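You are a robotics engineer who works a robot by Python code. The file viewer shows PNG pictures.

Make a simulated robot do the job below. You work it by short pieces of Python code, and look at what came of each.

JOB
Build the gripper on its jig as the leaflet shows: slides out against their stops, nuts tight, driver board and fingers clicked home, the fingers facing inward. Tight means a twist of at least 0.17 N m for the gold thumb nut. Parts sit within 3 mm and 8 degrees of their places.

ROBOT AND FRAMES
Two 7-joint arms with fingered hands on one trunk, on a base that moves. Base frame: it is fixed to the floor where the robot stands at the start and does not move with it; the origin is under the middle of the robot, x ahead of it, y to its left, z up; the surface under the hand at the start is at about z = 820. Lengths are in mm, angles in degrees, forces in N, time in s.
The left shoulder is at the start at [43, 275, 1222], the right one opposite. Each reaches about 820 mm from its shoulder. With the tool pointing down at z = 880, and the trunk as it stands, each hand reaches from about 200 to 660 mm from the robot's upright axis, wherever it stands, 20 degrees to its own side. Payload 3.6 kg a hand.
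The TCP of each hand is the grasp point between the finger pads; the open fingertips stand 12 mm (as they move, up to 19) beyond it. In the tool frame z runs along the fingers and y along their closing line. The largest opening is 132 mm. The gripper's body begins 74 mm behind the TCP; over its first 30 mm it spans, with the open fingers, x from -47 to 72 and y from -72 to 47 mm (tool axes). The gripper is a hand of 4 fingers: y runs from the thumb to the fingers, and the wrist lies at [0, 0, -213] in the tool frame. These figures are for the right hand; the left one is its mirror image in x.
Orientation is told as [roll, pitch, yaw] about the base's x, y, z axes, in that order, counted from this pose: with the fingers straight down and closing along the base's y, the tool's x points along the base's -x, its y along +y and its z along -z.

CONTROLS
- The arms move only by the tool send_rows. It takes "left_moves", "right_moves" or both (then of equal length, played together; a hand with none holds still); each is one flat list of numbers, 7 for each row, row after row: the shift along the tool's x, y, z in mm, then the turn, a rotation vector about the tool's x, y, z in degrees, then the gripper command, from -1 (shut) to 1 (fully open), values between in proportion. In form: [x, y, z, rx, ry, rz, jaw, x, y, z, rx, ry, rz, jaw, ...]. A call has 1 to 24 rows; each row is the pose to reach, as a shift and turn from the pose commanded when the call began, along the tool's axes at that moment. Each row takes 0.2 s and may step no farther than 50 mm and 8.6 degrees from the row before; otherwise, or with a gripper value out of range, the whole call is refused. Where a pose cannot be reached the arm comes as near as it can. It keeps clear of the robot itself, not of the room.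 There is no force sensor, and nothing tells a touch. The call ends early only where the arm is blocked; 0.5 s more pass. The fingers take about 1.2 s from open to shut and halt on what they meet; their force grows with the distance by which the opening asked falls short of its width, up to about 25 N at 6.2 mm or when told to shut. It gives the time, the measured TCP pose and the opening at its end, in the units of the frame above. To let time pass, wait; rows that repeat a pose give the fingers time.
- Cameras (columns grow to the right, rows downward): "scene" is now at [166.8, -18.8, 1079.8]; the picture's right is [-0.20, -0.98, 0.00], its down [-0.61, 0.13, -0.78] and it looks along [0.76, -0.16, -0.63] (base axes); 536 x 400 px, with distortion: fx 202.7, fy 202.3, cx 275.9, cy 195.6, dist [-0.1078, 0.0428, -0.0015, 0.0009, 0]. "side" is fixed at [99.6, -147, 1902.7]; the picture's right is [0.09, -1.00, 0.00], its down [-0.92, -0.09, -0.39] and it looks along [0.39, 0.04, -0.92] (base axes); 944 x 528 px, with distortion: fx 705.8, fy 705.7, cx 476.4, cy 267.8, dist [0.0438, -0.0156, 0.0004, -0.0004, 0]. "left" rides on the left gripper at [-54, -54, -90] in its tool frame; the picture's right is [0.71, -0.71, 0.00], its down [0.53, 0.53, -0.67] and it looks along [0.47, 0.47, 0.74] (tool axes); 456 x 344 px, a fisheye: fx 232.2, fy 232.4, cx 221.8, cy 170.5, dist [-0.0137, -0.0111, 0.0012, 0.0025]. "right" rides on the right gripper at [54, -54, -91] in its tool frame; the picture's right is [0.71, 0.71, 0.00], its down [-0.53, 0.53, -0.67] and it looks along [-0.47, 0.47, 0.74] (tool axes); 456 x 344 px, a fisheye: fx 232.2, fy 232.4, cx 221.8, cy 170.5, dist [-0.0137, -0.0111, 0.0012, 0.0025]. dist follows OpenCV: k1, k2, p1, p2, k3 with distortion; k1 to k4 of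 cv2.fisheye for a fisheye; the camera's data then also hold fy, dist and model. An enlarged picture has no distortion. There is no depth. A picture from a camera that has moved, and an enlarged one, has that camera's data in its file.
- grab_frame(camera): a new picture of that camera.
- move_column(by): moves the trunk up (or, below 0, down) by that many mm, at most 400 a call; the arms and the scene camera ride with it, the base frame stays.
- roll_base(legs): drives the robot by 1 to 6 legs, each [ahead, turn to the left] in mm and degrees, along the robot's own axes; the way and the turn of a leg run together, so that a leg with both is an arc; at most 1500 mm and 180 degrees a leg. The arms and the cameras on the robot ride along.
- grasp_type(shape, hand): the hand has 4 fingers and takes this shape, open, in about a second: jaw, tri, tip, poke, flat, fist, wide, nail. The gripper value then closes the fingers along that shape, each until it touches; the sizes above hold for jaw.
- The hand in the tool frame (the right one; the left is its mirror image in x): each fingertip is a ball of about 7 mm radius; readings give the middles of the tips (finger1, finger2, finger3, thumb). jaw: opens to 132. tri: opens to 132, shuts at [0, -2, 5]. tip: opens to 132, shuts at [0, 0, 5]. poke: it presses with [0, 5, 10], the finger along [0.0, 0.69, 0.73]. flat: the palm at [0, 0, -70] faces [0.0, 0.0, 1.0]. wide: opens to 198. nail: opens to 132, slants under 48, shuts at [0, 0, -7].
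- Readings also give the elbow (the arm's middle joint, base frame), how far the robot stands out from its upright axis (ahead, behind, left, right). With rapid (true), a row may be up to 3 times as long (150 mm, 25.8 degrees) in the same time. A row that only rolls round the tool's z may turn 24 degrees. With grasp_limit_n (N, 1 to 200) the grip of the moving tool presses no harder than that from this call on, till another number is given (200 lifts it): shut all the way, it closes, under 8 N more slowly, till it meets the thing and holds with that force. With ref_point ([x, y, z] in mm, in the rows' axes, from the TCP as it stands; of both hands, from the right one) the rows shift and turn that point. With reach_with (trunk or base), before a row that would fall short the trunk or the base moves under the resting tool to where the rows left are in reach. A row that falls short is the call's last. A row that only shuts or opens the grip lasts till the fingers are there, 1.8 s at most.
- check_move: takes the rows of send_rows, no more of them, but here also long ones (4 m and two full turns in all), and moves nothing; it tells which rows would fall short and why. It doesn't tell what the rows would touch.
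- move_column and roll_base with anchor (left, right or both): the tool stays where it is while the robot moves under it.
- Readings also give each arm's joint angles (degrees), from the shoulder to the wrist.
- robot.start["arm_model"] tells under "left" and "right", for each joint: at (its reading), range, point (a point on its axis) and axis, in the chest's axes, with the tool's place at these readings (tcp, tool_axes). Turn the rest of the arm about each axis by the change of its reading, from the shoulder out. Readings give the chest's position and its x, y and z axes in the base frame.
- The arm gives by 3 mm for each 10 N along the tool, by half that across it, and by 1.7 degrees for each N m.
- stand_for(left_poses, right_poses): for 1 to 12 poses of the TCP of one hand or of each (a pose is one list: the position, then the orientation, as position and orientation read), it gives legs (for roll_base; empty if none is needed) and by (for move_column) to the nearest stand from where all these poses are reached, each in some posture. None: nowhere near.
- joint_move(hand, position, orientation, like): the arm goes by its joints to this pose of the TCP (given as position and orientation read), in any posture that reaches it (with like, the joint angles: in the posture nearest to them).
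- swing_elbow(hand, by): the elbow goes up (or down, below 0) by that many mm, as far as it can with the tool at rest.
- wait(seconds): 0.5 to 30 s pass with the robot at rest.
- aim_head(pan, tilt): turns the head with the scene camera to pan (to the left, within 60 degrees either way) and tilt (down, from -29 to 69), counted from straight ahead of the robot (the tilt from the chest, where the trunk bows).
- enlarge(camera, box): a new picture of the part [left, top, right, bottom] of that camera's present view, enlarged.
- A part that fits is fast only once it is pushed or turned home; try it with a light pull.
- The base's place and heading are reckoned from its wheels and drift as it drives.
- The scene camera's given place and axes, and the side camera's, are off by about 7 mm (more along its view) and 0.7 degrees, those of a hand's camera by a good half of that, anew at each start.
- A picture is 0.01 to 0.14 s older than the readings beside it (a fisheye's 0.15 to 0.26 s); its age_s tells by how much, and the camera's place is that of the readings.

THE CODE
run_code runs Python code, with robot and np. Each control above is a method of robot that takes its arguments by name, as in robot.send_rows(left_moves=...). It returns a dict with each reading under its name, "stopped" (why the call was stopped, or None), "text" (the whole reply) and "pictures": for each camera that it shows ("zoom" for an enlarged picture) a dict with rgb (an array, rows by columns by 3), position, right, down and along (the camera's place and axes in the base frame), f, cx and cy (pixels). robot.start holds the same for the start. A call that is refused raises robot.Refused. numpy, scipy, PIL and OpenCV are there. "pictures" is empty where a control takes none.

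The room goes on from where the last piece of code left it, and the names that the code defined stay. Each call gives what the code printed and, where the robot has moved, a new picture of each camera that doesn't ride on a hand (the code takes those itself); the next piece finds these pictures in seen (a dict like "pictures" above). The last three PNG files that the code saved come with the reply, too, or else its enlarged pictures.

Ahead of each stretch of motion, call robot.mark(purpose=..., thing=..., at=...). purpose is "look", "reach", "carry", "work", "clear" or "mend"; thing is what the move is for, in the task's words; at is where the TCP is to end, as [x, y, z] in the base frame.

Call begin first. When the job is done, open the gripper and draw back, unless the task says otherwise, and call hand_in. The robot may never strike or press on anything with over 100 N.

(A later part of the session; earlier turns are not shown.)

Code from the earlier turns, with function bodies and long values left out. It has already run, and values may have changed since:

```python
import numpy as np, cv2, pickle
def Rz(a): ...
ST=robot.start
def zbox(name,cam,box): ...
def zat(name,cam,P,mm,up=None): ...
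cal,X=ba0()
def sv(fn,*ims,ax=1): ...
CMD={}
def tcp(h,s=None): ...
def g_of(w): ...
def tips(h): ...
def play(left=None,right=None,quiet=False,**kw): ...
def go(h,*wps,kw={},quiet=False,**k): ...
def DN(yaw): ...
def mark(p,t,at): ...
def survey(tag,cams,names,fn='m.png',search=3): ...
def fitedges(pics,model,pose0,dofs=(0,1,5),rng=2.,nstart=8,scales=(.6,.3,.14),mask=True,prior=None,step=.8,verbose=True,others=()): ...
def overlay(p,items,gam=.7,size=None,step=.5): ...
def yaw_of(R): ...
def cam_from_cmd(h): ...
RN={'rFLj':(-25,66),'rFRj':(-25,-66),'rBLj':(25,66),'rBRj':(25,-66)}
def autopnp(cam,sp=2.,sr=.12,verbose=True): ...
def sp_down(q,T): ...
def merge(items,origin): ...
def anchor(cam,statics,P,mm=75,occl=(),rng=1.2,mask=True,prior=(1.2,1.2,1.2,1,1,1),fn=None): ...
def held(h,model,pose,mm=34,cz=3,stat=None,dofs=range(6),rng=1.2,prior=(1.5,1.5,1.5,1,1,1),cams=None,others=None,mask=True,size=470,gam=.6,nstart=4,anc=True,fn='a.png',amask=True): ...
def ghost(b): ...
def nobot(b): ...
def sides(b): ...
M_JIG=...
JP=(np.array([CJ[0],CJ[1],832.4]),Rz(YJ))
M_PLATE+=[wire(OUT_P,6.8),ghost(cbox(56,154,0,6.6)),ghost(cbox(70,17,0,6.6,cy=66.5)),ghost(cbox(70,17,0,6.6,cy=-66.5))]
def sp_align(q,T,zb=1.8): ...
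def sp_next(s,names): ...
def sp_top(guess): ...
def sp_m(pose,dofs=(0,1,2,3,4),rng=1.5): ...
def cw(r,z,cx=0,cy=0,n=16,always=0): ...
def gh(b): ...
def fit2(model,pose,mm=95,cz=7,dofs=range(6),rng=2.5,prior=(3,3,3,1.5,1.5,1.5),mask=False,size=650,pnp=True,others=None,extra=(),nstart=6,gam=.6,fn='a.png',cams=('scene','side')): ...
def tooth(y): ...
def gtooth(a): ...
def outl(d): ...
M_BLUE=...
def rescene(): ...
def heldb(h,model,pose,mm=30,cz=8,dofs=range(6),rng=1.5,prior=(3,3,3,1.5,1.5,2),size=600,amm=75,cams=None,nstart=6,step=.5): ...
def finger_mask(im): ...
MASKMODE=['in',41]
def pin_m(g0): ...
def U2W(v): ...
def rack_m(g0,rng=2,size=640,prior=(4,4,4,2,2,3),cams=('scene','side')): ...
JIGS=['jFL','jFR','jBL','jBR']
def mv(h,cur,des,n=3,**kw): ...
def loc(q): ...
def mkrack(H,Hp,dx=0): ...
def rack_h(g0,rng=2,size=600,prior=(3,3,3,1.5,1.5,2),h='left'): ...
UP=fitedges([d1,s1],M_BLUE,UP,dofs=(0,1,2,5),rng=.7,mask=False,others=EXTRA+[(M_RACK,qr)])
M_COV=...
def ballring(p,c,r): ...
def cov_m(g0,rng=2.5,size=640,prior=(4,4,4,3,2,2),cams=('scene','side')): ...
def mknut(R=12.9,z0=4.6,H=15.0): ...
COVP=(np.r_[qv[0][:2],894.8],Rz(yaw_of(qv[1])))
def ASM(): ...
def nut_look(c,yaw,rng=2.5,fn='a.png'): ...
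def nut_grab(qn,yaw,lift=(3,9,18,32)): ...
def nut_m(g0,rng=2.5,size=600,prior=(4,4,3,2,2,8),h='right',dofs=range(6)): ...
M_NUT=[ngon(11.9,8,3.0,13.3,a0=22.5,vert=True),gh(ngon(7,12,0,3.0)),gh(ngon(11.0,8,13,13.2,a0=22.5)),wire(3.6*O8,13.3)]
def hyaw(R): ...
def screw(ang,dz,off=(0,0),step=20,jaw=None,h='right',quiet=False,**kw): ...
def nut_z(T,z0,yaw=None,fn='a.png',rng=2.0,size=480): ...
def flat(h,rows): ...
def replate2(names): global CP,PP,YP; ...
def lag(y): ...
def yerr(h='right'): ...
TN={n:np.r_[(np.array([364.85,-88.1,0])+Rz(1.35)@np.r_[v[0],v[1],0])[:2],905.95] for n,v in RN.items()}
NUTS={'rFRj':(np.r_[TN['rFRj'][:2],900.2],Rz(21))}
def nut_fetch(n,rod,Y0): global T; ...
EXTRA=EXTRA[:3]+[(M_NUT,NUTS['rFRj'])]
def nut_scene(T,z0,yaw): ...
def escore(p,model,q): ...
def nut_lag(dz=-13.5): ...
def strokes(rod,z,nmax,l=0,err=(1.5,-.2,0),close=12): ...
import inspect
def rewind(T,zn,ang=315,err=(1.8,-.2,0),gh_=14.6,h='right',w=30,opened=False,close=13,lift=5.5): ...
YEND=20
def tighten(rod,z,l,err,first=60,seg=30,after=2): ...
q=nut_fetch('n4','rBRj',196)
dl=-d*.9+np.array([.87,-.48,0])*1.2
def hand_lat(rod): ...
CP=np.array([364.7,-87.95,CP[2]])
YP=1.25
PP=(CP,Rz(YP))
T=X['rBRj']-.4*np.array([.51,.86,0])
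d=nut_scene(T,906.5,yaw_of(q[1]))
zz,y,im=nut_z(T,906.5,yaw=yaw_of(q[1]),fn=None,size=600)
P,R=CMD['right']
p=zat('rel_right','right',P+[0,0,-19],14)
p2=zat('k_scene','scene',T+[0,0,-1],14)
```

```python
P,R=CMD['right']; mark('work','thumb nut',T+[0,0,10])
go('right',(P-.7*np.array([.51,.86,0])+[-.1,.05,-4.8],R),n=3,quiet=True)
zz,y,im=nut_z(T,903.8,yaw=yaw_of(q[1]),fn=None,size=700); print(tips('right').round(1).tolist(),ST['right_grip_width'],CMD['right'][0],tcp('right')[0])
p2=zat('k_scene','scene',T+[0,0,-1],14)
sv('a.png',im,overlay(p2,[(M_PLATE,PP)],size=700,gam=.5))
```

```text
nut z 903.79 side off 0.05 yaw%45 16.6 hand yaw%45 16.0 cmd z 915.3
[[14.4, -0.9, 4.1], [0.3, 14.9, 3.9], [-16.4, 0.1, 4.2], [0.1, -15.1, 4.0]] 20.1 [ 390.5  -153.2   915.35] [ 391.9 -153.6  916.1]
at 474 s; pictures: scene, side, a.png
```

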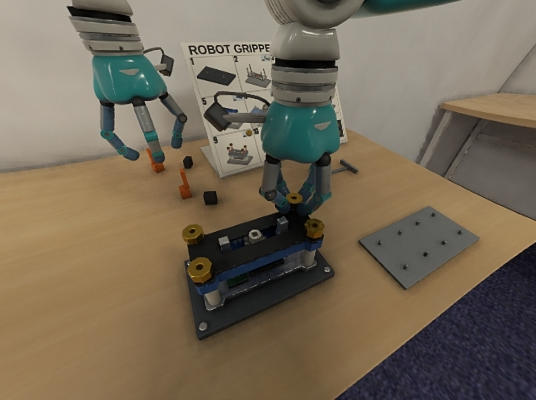

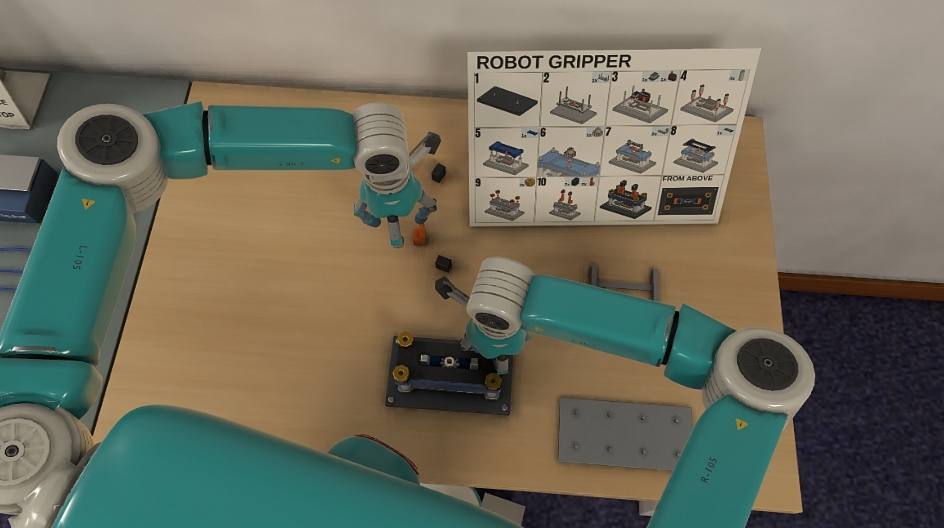

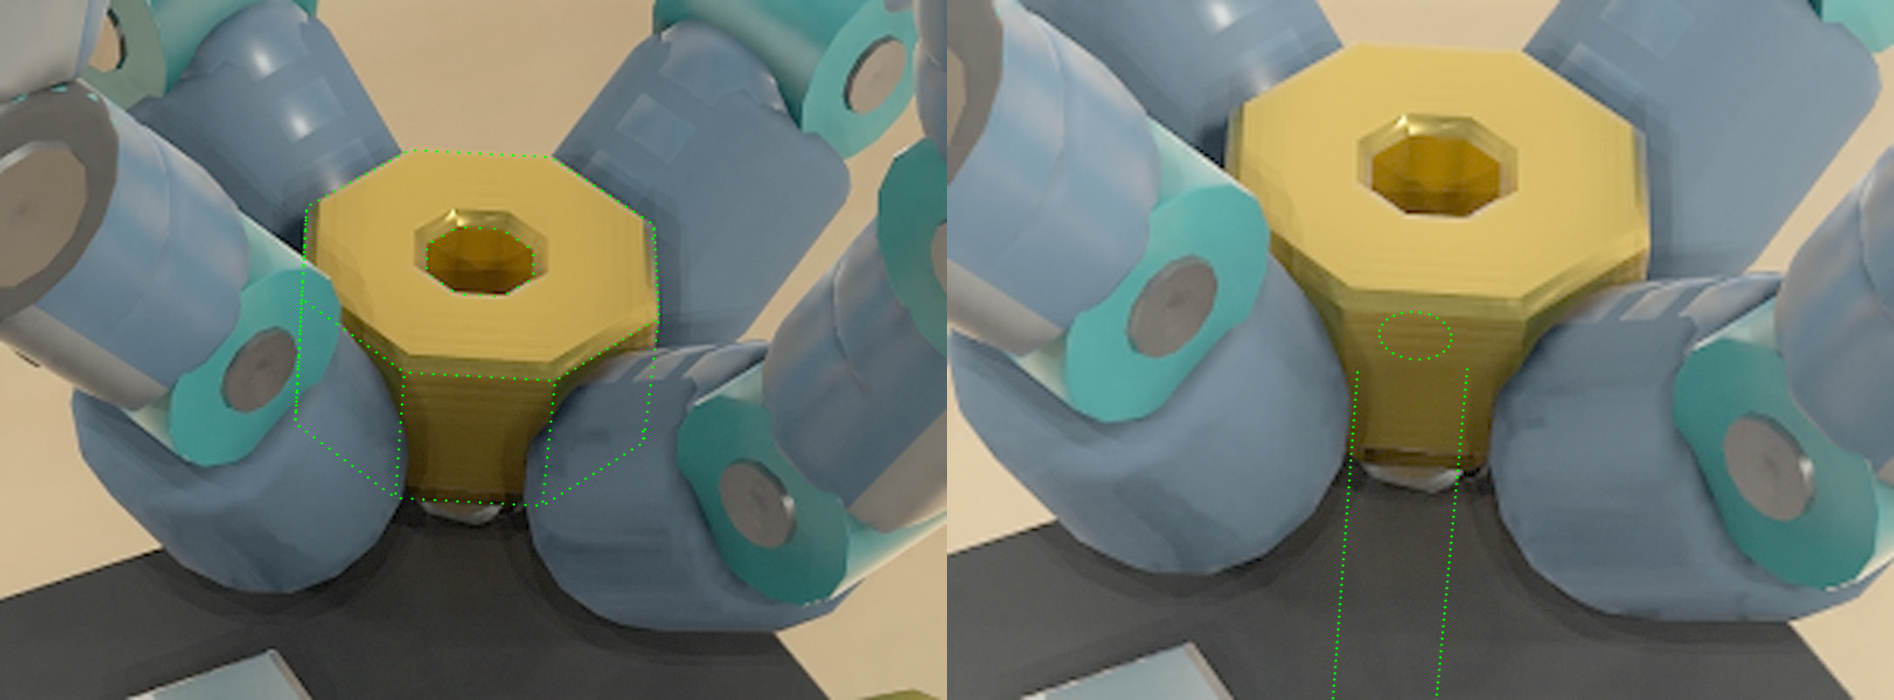

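```python
r=screw(hyaw(CMD['right'][1])%360-YEND,1.0,step=22,quiet=True); l,off,im2=nut_lag()
print('lag %.1f yerr %.2f w %.1f'%(l,yerr(),ST['right_grip_width']),off.round(1),tips('right').round(1).tolist(),r.get('stopped'),tcp('right')[0],CMD['right'][0])
zz,y,im=nut_z(T,903.4,fn=None); sv('b.png',im,im2)
ERR=np.r_[(TN['rBRj']-CMD['right'][0])[:2],0]; print(ERR)
if abs(l)<5 and zz<904.3:
    z,l=strokes('rBRj',903.3,1,l=l,err=ERR)
    zz,y,im=nut_z(T,z,fn='c.png')
```

```text
lag 0.1 yerr -0.10 w 20.7 [  0.9  -0.4 -11.7] [[14.4, -0.9, 4.1], [-0.6, 13.4, 4.2], [-14.6, 0.6, 3.9], [0.2, -12.8, 4.2]] None [ 391.5 -154.2  914.8] [ 390.5  -153.2   914.35]
nut z 903.99 side off 1.11 yaw%45 20.4 hand yaw%45 20.0 cmd z 914.3
[ 0.89 -0.3   0.  ]
  t 486 lag 0.1 yerr -0.30 w 19.1 19.1 off [(-0.5, 0.3), (-0.5, 0.3)] [  1.7   0.6 -13.1]
nut z 904.22 side off 1.68 yaw%45 20.2 hand yaw%45 20.0 cmd z 916.0
at 486 s; pictures: scene, side, b.png, a.png, c.png
```

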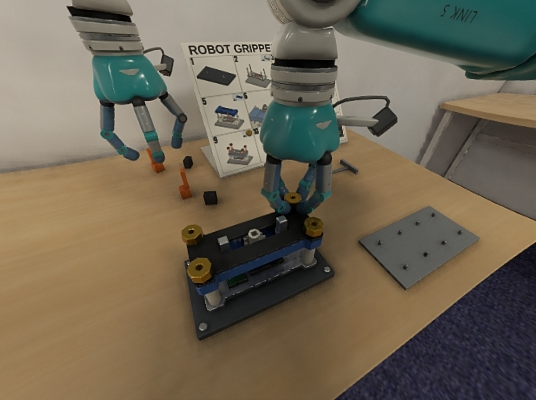

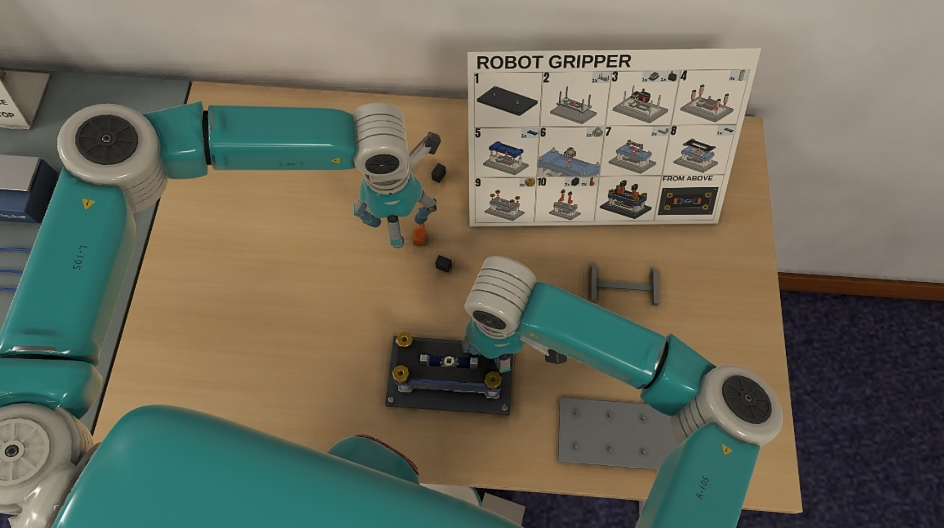

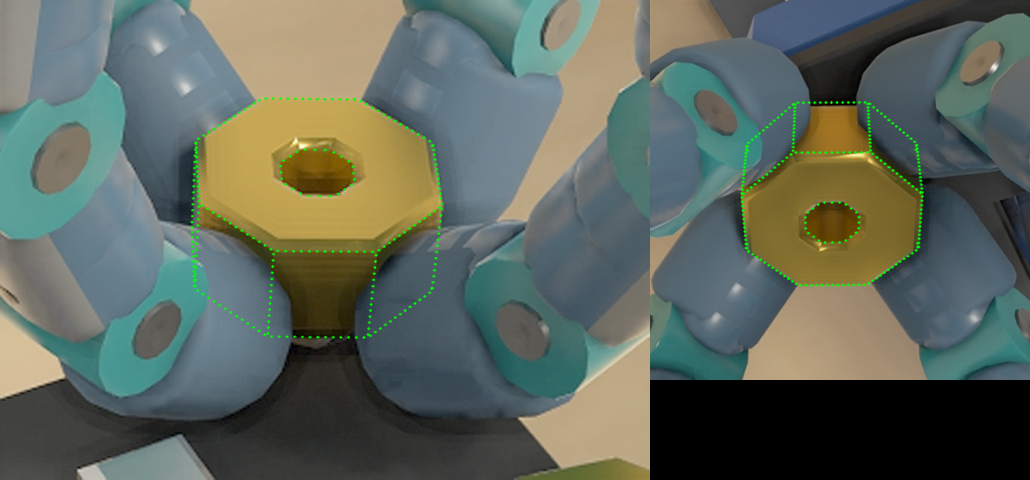

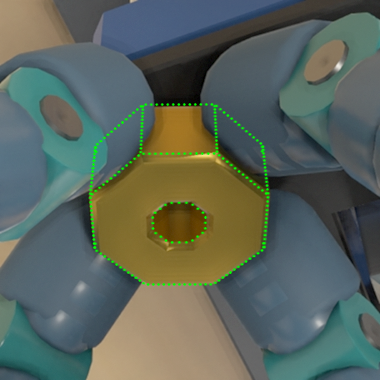

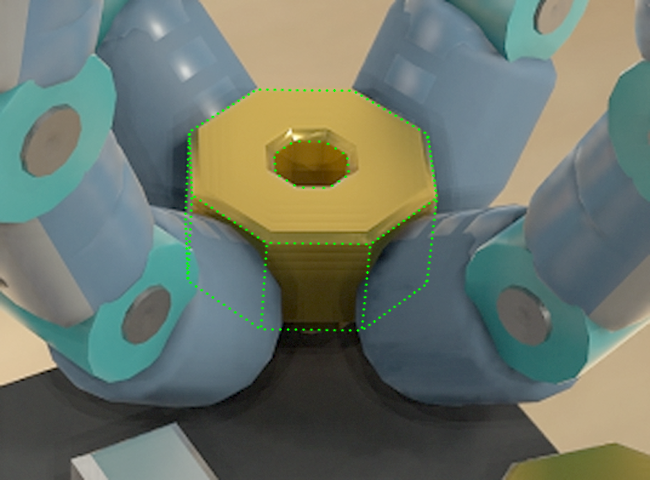

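```python
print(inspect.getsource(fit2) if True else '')
MASKMODE[:]=['all',0]
survey('s',['scene'],JIGS,search=1.5,fn=None); autopnp('scene')
STK=merge([(M_PLATE,PP),(M_BLUE,UP),(M_COV,COVP)]+[(M_NUT,NUTS[k]) for k in NUTS],CP)
Ps=[zat('k_'+k,k,CP+[0,0,40],105) for k in ('scene','side')]
qs=fitedges(Ps,STK,(CP,np.eye(3)),dofs=range(6),rng=2.5,prior=(3,3,3,3,3,3),others=[(M_JIG,JP)],step=1,nstart=4)
sv('a.png',*[overlay(p,[(STK,qs),(M_JIG,JP)],gam=.6,size=700,step=1.5) for p in Ps])
```

```text
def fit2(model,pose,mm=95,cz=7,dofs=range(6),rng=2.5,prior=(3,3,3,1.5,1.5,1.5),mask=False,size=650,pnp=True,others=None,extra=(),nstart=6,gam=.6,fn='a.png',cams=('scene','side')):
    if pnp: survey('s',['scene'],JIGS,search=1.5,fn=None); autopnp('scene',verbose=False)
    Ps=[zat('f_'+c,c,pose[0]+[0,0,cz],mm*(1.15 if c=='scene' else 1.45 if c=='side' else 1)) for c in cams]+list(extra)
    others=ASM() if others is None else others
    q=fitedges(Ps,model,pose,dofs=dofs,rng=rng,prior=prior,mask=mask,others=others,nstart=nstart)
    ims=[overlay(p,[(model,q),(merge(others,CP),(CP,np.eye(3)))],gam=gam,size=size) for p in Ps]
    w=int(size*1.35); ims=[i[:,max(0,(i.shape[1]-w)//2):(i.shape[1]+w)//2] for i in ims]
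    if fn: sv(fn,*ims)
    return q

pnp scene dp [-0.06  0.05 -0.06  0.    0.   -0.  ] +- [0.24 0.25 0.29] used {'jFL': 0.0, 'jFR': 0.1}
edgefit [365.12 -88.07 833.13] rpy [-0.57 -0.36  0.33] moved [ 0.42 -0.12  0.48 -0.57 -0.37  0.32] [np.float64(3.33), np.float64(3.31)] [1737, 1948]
at 486 s; pictures: none, as the robot has not moved
```

```python
sv('a.png',*[overlay(p,[(STK,qs),(M_JIG,JP)],gam=.6,size=600,step=1.5) for p in Ps])
```

```text
at 486 s; pictures: a.png
```

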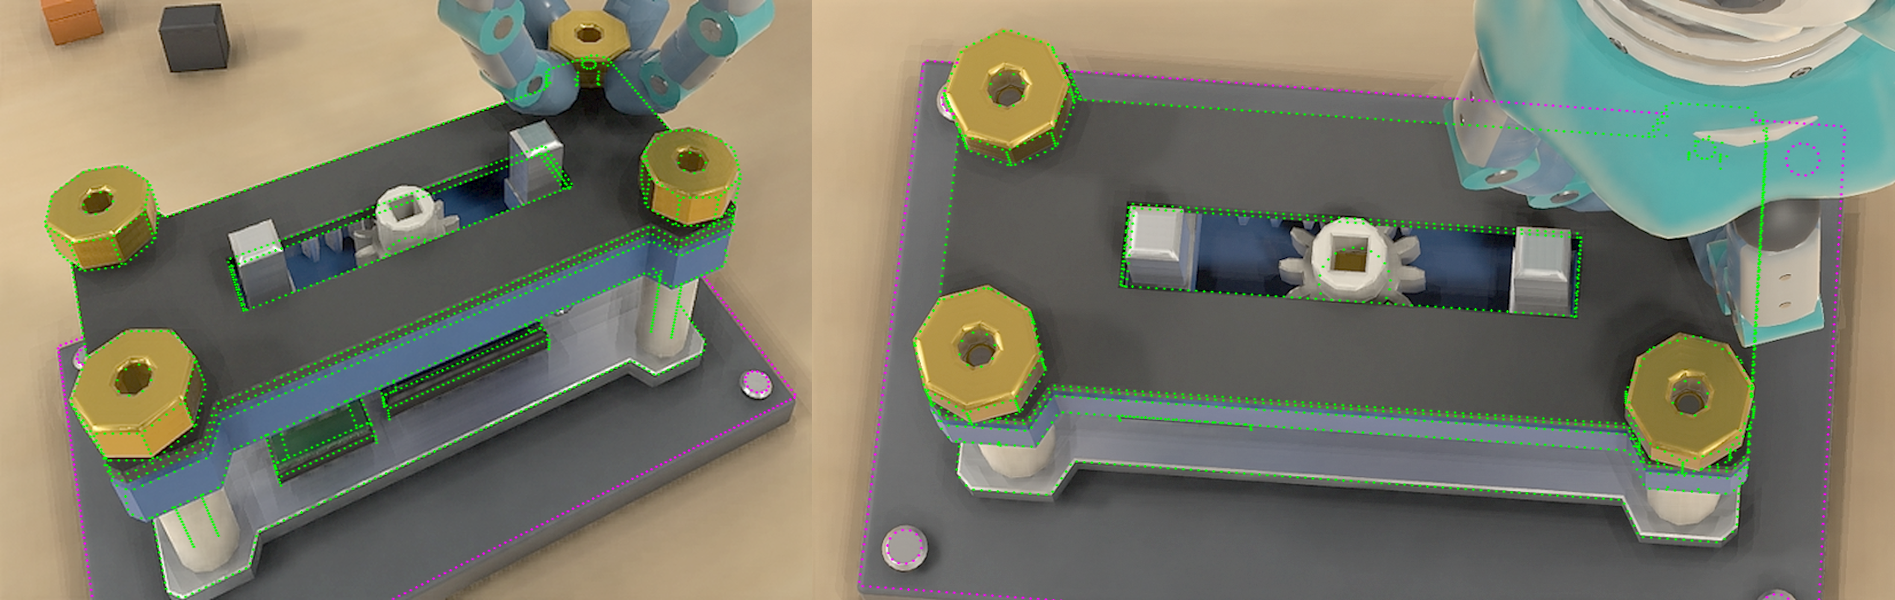

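```python
exec(inspect.getsource(strokes).replace("screw(a+y0-YEND,.9,","screw(a+y0-YEND,1.3,").replace("def strokes","def strokes2"))
ERR=(1.5,.4,0)
z,l=strokes2('rBRj',902.5,3,l=l,err=ERR)
zz,y,im=nut_z(T,z,fn='b.png'); print(z)
```

```text
t 497 lag 0.1 yerr 0.00 w 20.2 20.7 off [(-0.8, -0.1), (-0.8, -0.1)] [  1.8   0.2 -12.1]
  t 507 lag 0.1 yerr -0.30 w 19.4 19.8 off [(-0.6, 0.4), (-0.6, -0.8)] [  2.6   0.8 -13.6]
  t 516 lag 0.2 yerr -0.10 w 18.5 19.6 off [(-0.0, 0.4), (0.5, 1.0)] [  1.6  -0.1 -12.9]
nut z 900.33 side off 0.43 yaw%45 21.5 hand yaw%45 20.0 cmd z 913.3
900.25
at 516 s; pictures: scene, side, a.png, b.png
```

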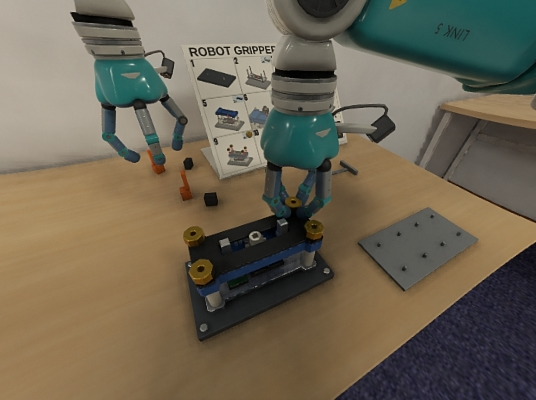

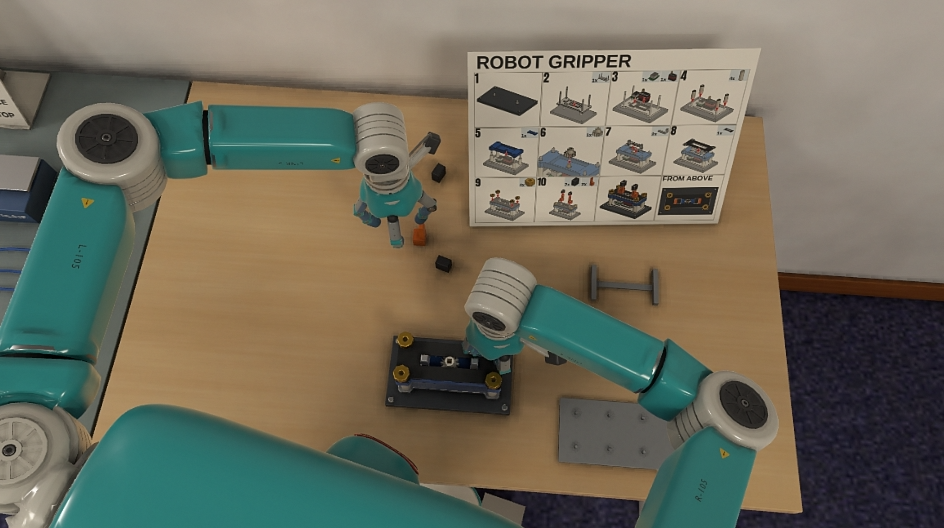

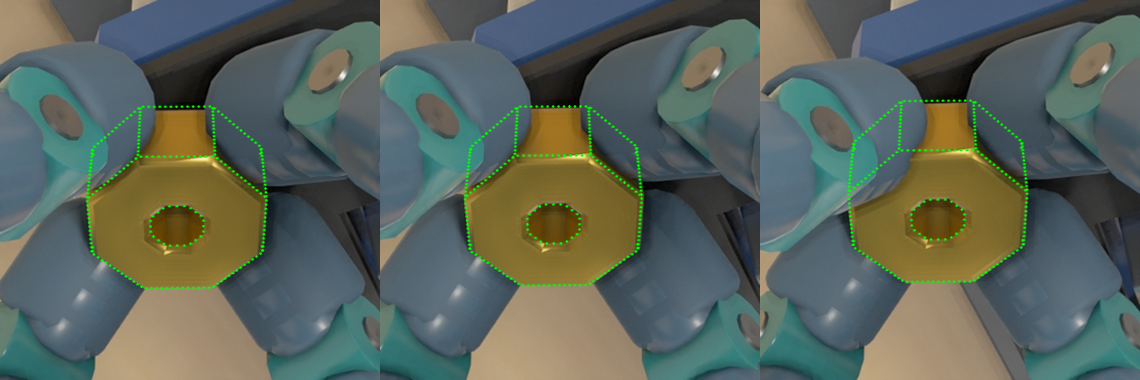

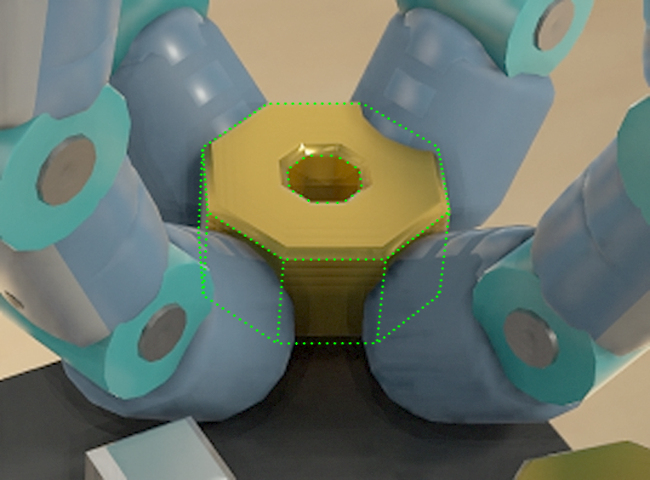

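```python
l=tighten('rBRj',900.4,l,ERR,first=90,seg=40,after=3)
```

```text
grip 17.8 yerr 0.03
yaw 245 lag 6.0 yerr 0.33 w 16.8 [  0.4   0.1 -12.2] [[14.3, 0.1, 5.5], [-0.1, 12.8, 3.8], [-12.3, 0.4, 3.9], [1.1, -12.4, 3.7]] None
yaw 205 lag 8.7 yerr 0.23 w 16.8 [ -0.4   0.1 -12.4] [[14.3, 0.1, 5.5], [-0.1, 12.8, 3.8], [-12.3, 0.4, 3.9], [1.1, -12.4, 3.7]] None
yaw 183 lag 9.7 yerr 0.43 w 16.8 [ -1.1  -2.4 -15.6] [[14.3, 0.1, 5.5], [-0.1, 12.8, 3.8], [-12.3, 0.4, 3.9], [1.1, -12.4, 3.7]] None
yaw 161 lag 10.0 yerr 0.63 w 16.9 [-10.5  -5.4 -25.4] [[14.3, 0.1, 5.5], [-0.1, 12.8, 3.8], [-12.3, 0.4, 3.9], [1.1, -12.4, 3.7]] None
yaw 139 lag 12.8 yerr 1.03 w 16.9 [  0.1  -0.8 -13.2] [[14.3, 0.1, 5.5], [-0.1, 12.8, 3.8], [-12.3, 0.4, 3.9], [1.1, -12.4, 3.7]] None
at 528 s; pictures: scene, side, a.png
```

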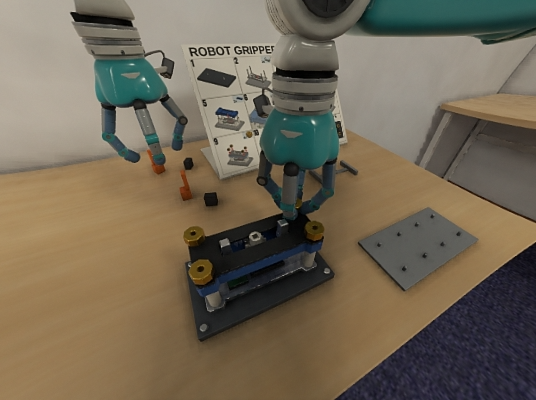

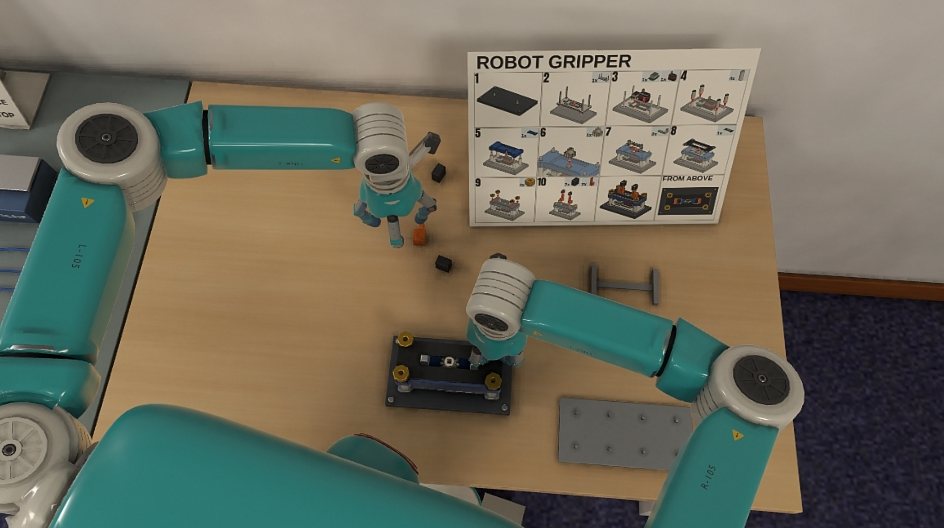

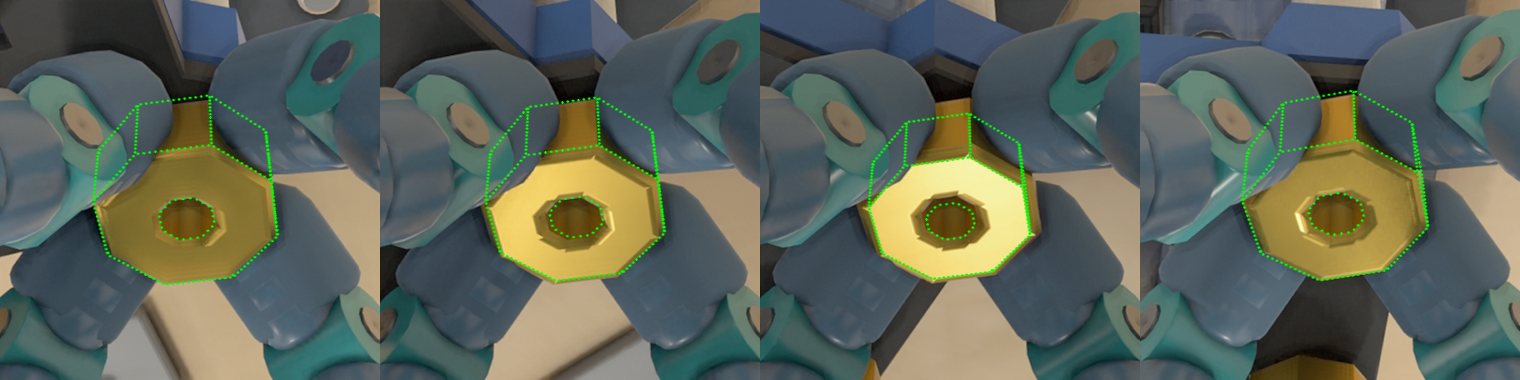

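```python
NUTS['rBRj']=(np.r_[TN['rBRj'][:2],900.2],Rz(139+12.8)); EXTRA.append((M_NUT,NUTS['rBRj'])); FREE=[]
P,R=CMD['right']; T=TN['rFRj']; yn=yaw_of(NUTS['rFRj'][1]); print(yn)
mark('clear','thumb nut',P+[0,0,20]); play(right=[(P,R,g_of(27))],quiet=True,grasp_limit_n=200)
mark('reach','thumb nut',np.r_[T[:2],914]); Pn=np.r_[T[:2],913.7]-[1.9,0,0]
go('right',(P+[0,0,22],DN(142),g_of(28)),(Pn+[0,0,20],DN(yn+135),g_of(30)),v=25,blend=6,quiet=True)
q,im=nut_look(np.r_[Pn[:2],900.2],yn); print(q[0]-Pn,yaw_of(q[1]))
```

```text
21.0
edgefit [ 337.14 -153.27  900.89] rpy [ 0.    0.   36.75] moved [-2.37  1.4   0.69  0.    0.   15.75] [np.float64(3.34)] [163]
[ -2.37   1.4  -12.81] 36.747367370304424
at 531 s; pictures: scene, side, a.png
```

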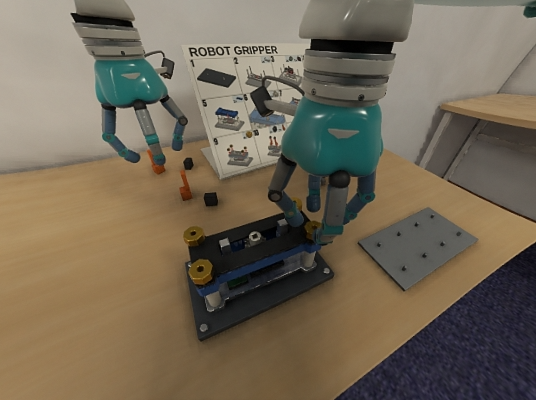

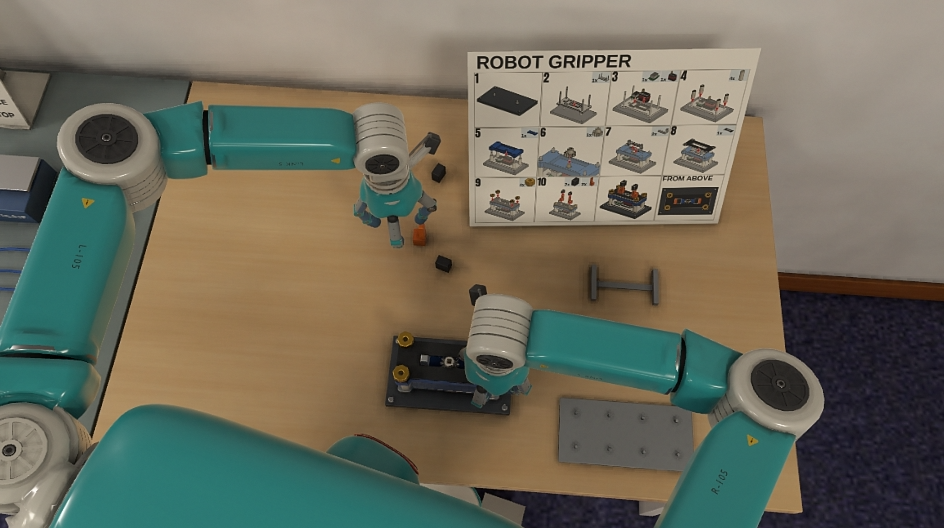

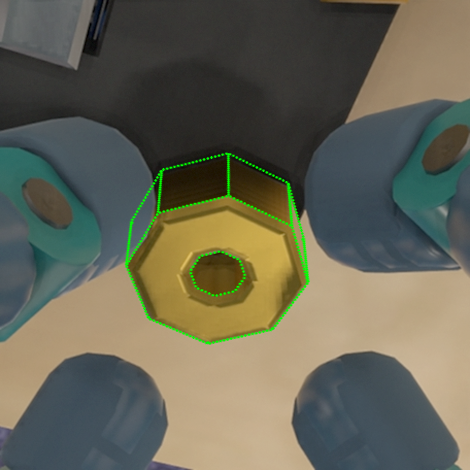

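```python
go('right',(np.r_[q[0][:2]*.85+Pn[:2]*.15,913.9],DN(163),g_of(29)),n=3,quiet=True)
mark('work','thumb nut',np.r_[T[:2],914]); play(right=[(*CMD['right'],-1)],quiet=True)
l,off,im=nut_lag(); ims=[im]; print('lag %.1f yerr %.2f w %.1f'%(l,yerr(),ST['right_grip_width']),off.round(1),tips('right').round(1).tolist())
for a in (22,18,18):
    r=screw(a,0,step=18,jaw=-1,quiet=True); l,off,im=nut_lag(); ims.append(im)
    print('yaw %.0f lag %.1f yerr %.2f w %.1f'%(hyaw(CMD['right'][1])%360,l,yerr(),ST['right_grip_width']),off.round(1),tips('right').round(1).tolist(),r.get('stopped'))
    if yerr()>.75: break
sv('a.png',*ims)
```

```text
lag 8.4 yerr -0.30 w 17.5 [  2.6   0.5 -13.3] [[17.9, -0.7, 4.7], [0.7, 16.7, 4.4], [-12.2, 0.0, 5.0], [0.1, -14.8, 5.2]]
yaw 141 lag 15.5 yerr 0.30 w 17.6 [  4.4  -2.2 -11.8] [[19.3, 0.5, 5.1], [0.0, 14.1, 4.6], [-11.3, 0.1, 4.2], [-0.6, -13.8, 4.0]] None
yaw 123 lag -14.7 yerr 0.60 w 16.2 [ -0.2  -4.6 -12. ] [[16.8, 0.0, 4.0], [0.3, 12.6, 4.0], [-5.8, 0.9, 0.9], [-0.3, -8.2, 2.0]] None
yaw 105 lag -12.9 yerr 0.80 w 16.1 [ -7.9  -2.  -20.7] [[16.8, 0.0, 4.0], [0.8, 13.1, 4.6], [-6.2, 0.0, 1.6], [-0.7, -7.5, 2.1]] None
at 535 s; pictures: scene, side, a.png
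```

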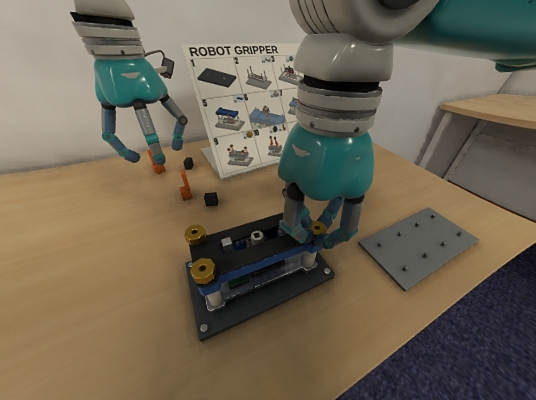

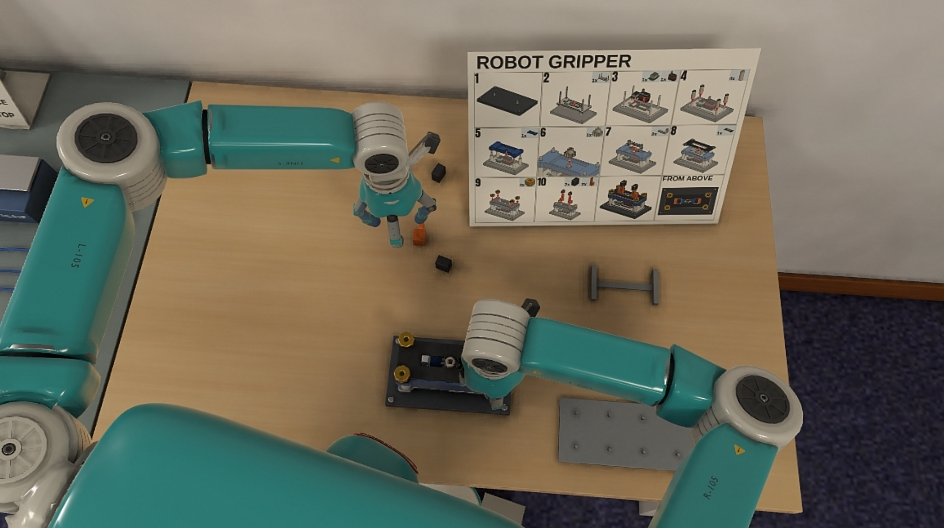

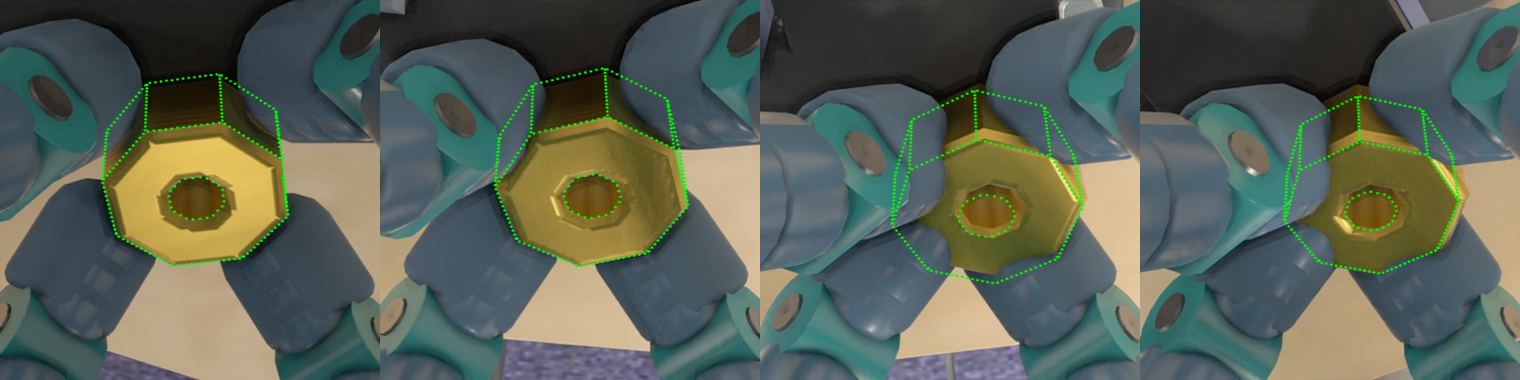

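```python
P,R=CMD['right']; mark('clear','thumb nut',[370,-235,985])
play(right=[(P+[1.2,-1.5,0],R,g_of(31))],quiet=True,grasp_limit_n=200)
go('right',(P+[1.5,-2,30],R,g_of(32)),([370,-235,985],DN(120),g_of(44)),v=35,blend=15)
MASKMODE[:]=['all',0]
survey('s',['scene'],JIGS,search=1.5,fn=None); autopnp('scene')
STK=merge([(M_PLATE,PP),(M_BLUE,UP),(M_COV,COVP)],CP)
Ps=[zat('k_'+k,k,CP+[0,0,40],105) for k in ('scene','side')]
qs=fitedges(Ps,STK,(CP,np.eye(3)),dofs=range(6),rng=2.5,prior=(3,3,3,3,3,3),others=[(M_JIG,JP)]+[(M_NUT,NUTS[k]) for k in NUTS],step=1,nstart=4)
sv('a.png',*[overlay(p,[(STK,qs),(merge([(M_NUT,NUTS[k]) for k in NUTS],CP),qs)],gam=.6,size=600,step=1.5) for p in Ps])
p=zbox('x','side',[535,165,725,228]); sv('b.png',overlay(p,[],size=620))
```

```text
right t=537.6 P [ 373.2 -234.2  982.8] o [ -0.2   0.1 120. ] meas-cmd [ 3.2  0.8 -2.2] [ 0.01 -0.22  0.  ] w 44.4 q [ 67  49 -61 121 -98  96  40]
pnp scene dp [ 0.06 -0.01 -0.37  0.    0.01 -0.04] +- [0.24 0.24 0.26] used {'jFL': 1.4, 'jFR': 0.4, 'jBL': 1.9}
edgefit [364.47 -88.54 832.03] rpy [ 0.17 -0.6   0.18] moved [-0.23 -0.59 -0.62  0.17 -0.6   0.18] [np.float64(3.73), np.float64(3.47)] [1307, 1589]
at 538 s; pictures: scene, side, a.png, b.png
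```

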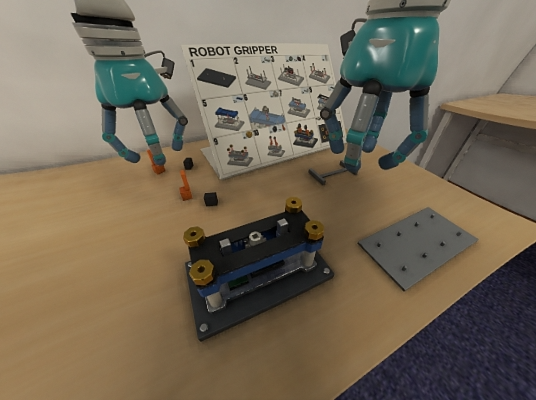

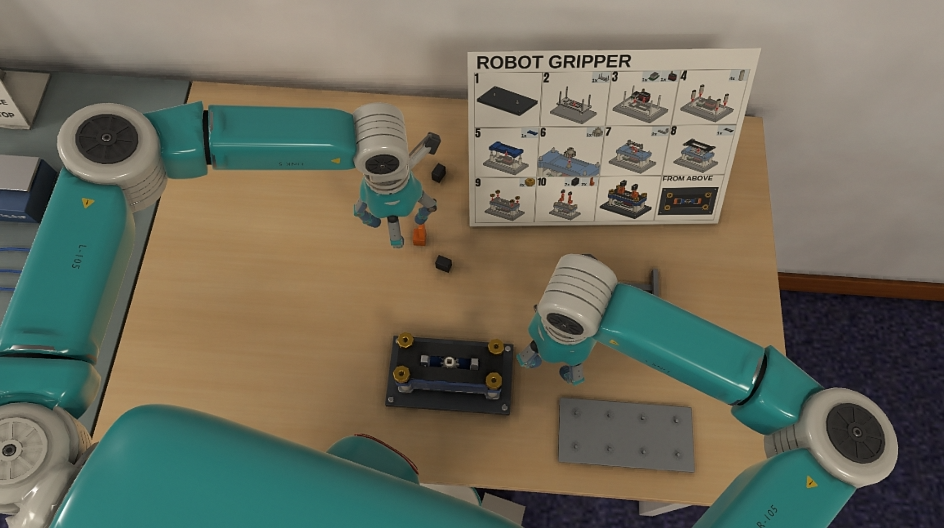

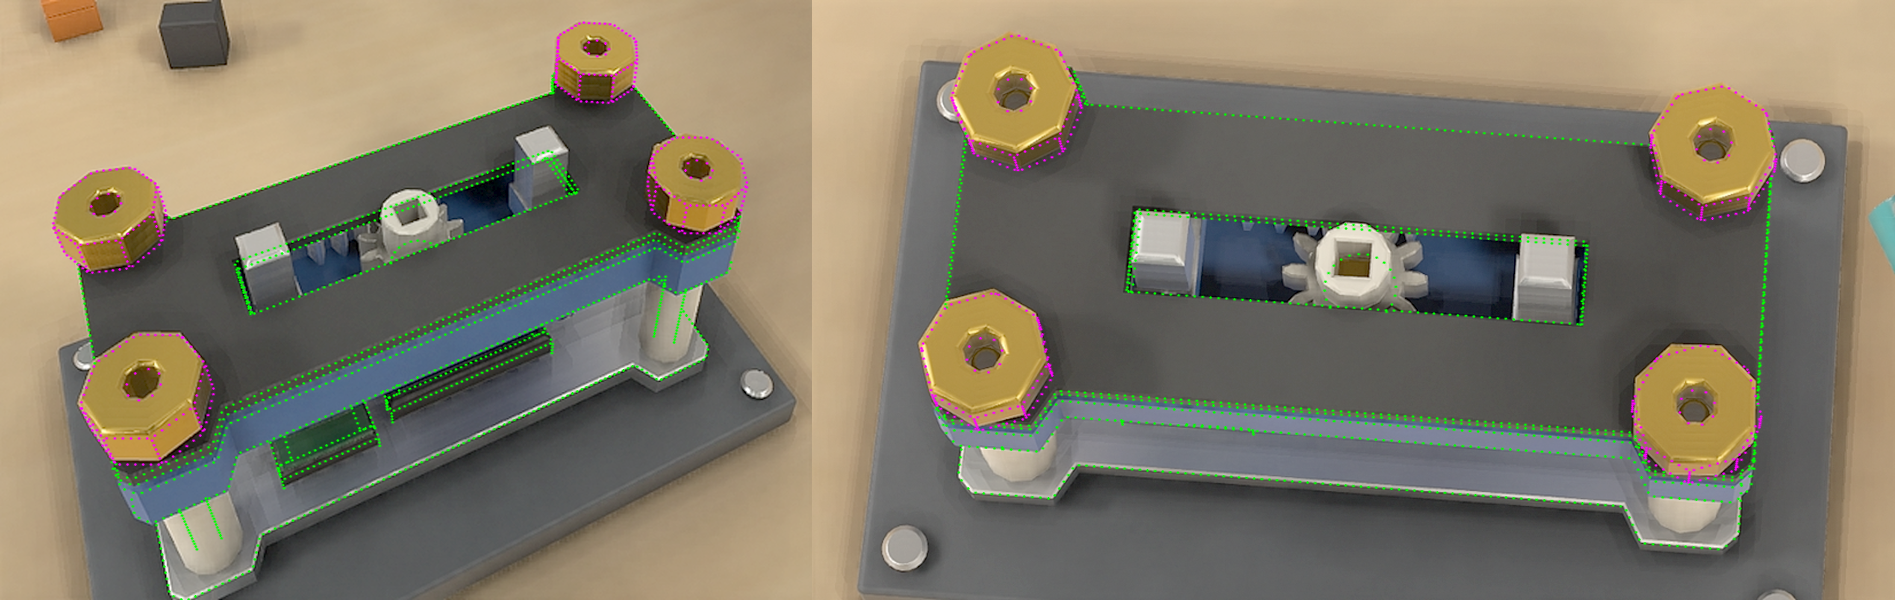

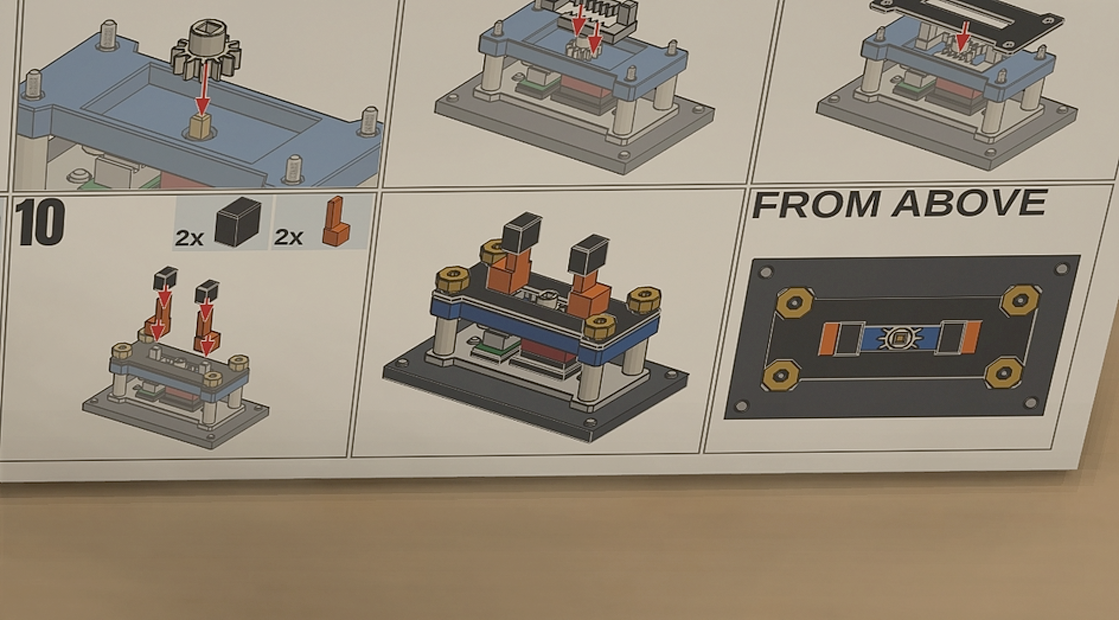

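```python
p=zbox('x','side',[598,172,662,222]); p2=zbox('x2','side',[545,172,602,222]); sv('a.png',overlay(p,[],size=650),overlay(p2,[],size=650))
ims=[overlay(zat('t','scene',P,mm),[],size=480,gam=.75) for P,mm in (([570,-33,845],70),([732,15,845],80))]
sv('b.png',*ims)
ims=[overlay(zat('t','side',P,mm),[],size=480,gam=.75) for P,mm in (([570,-33,845],85),([732,15,845],85))]
sv('c.png',*ims)
```

```text
at 538 s; pictures: b.png, c.png
```

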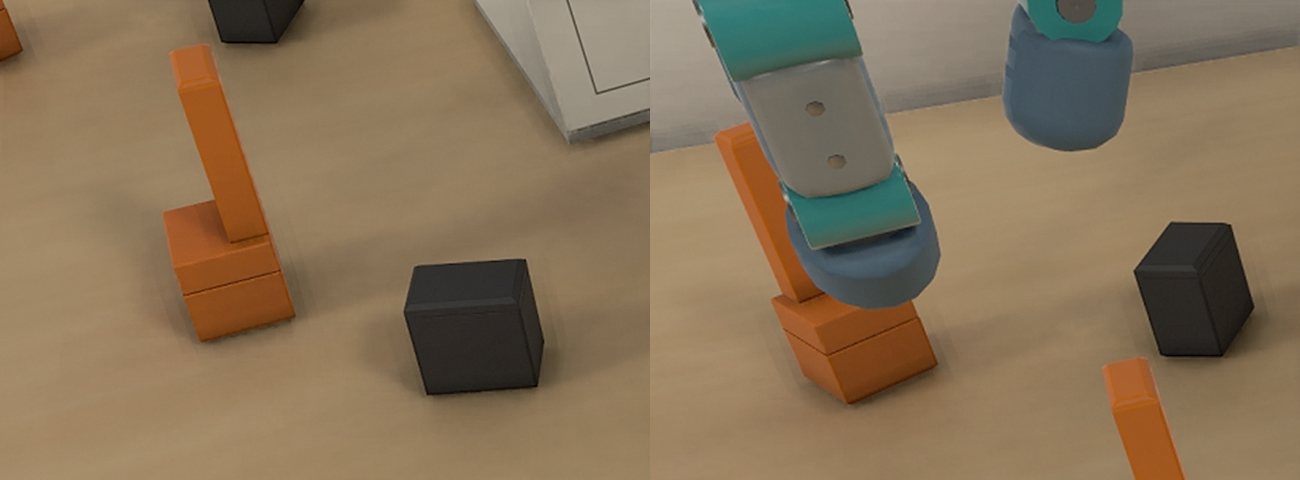

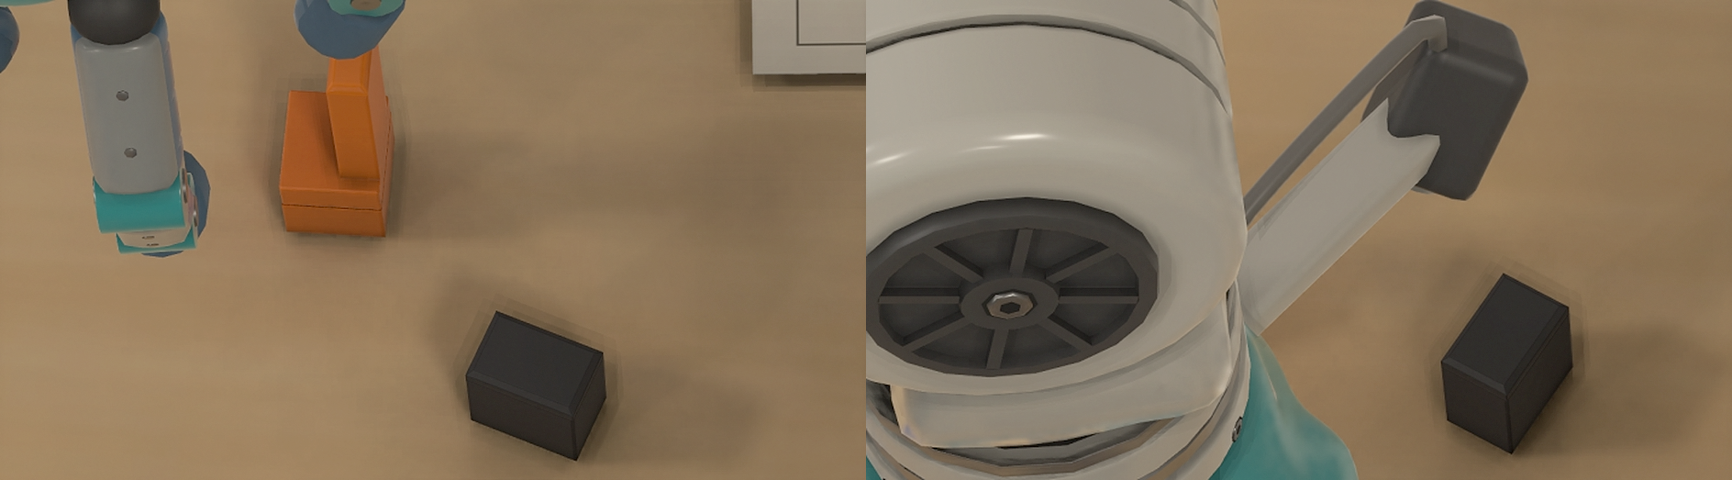

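```python
p=zbox('x','side',[604,178,654,222]); sv('a.png',overlay(p,[],size=800))
p2=zbox('x2','side',[548,174,600,222]); sv('b.png',overlay(p2,[],size=800))
p3=zbox('x3','side',[660,182,720,218]); sv('c.png',overlay(p3,[],size=700))
```

```text
at 538 s; pictures: a.png, b.png, c.png
```

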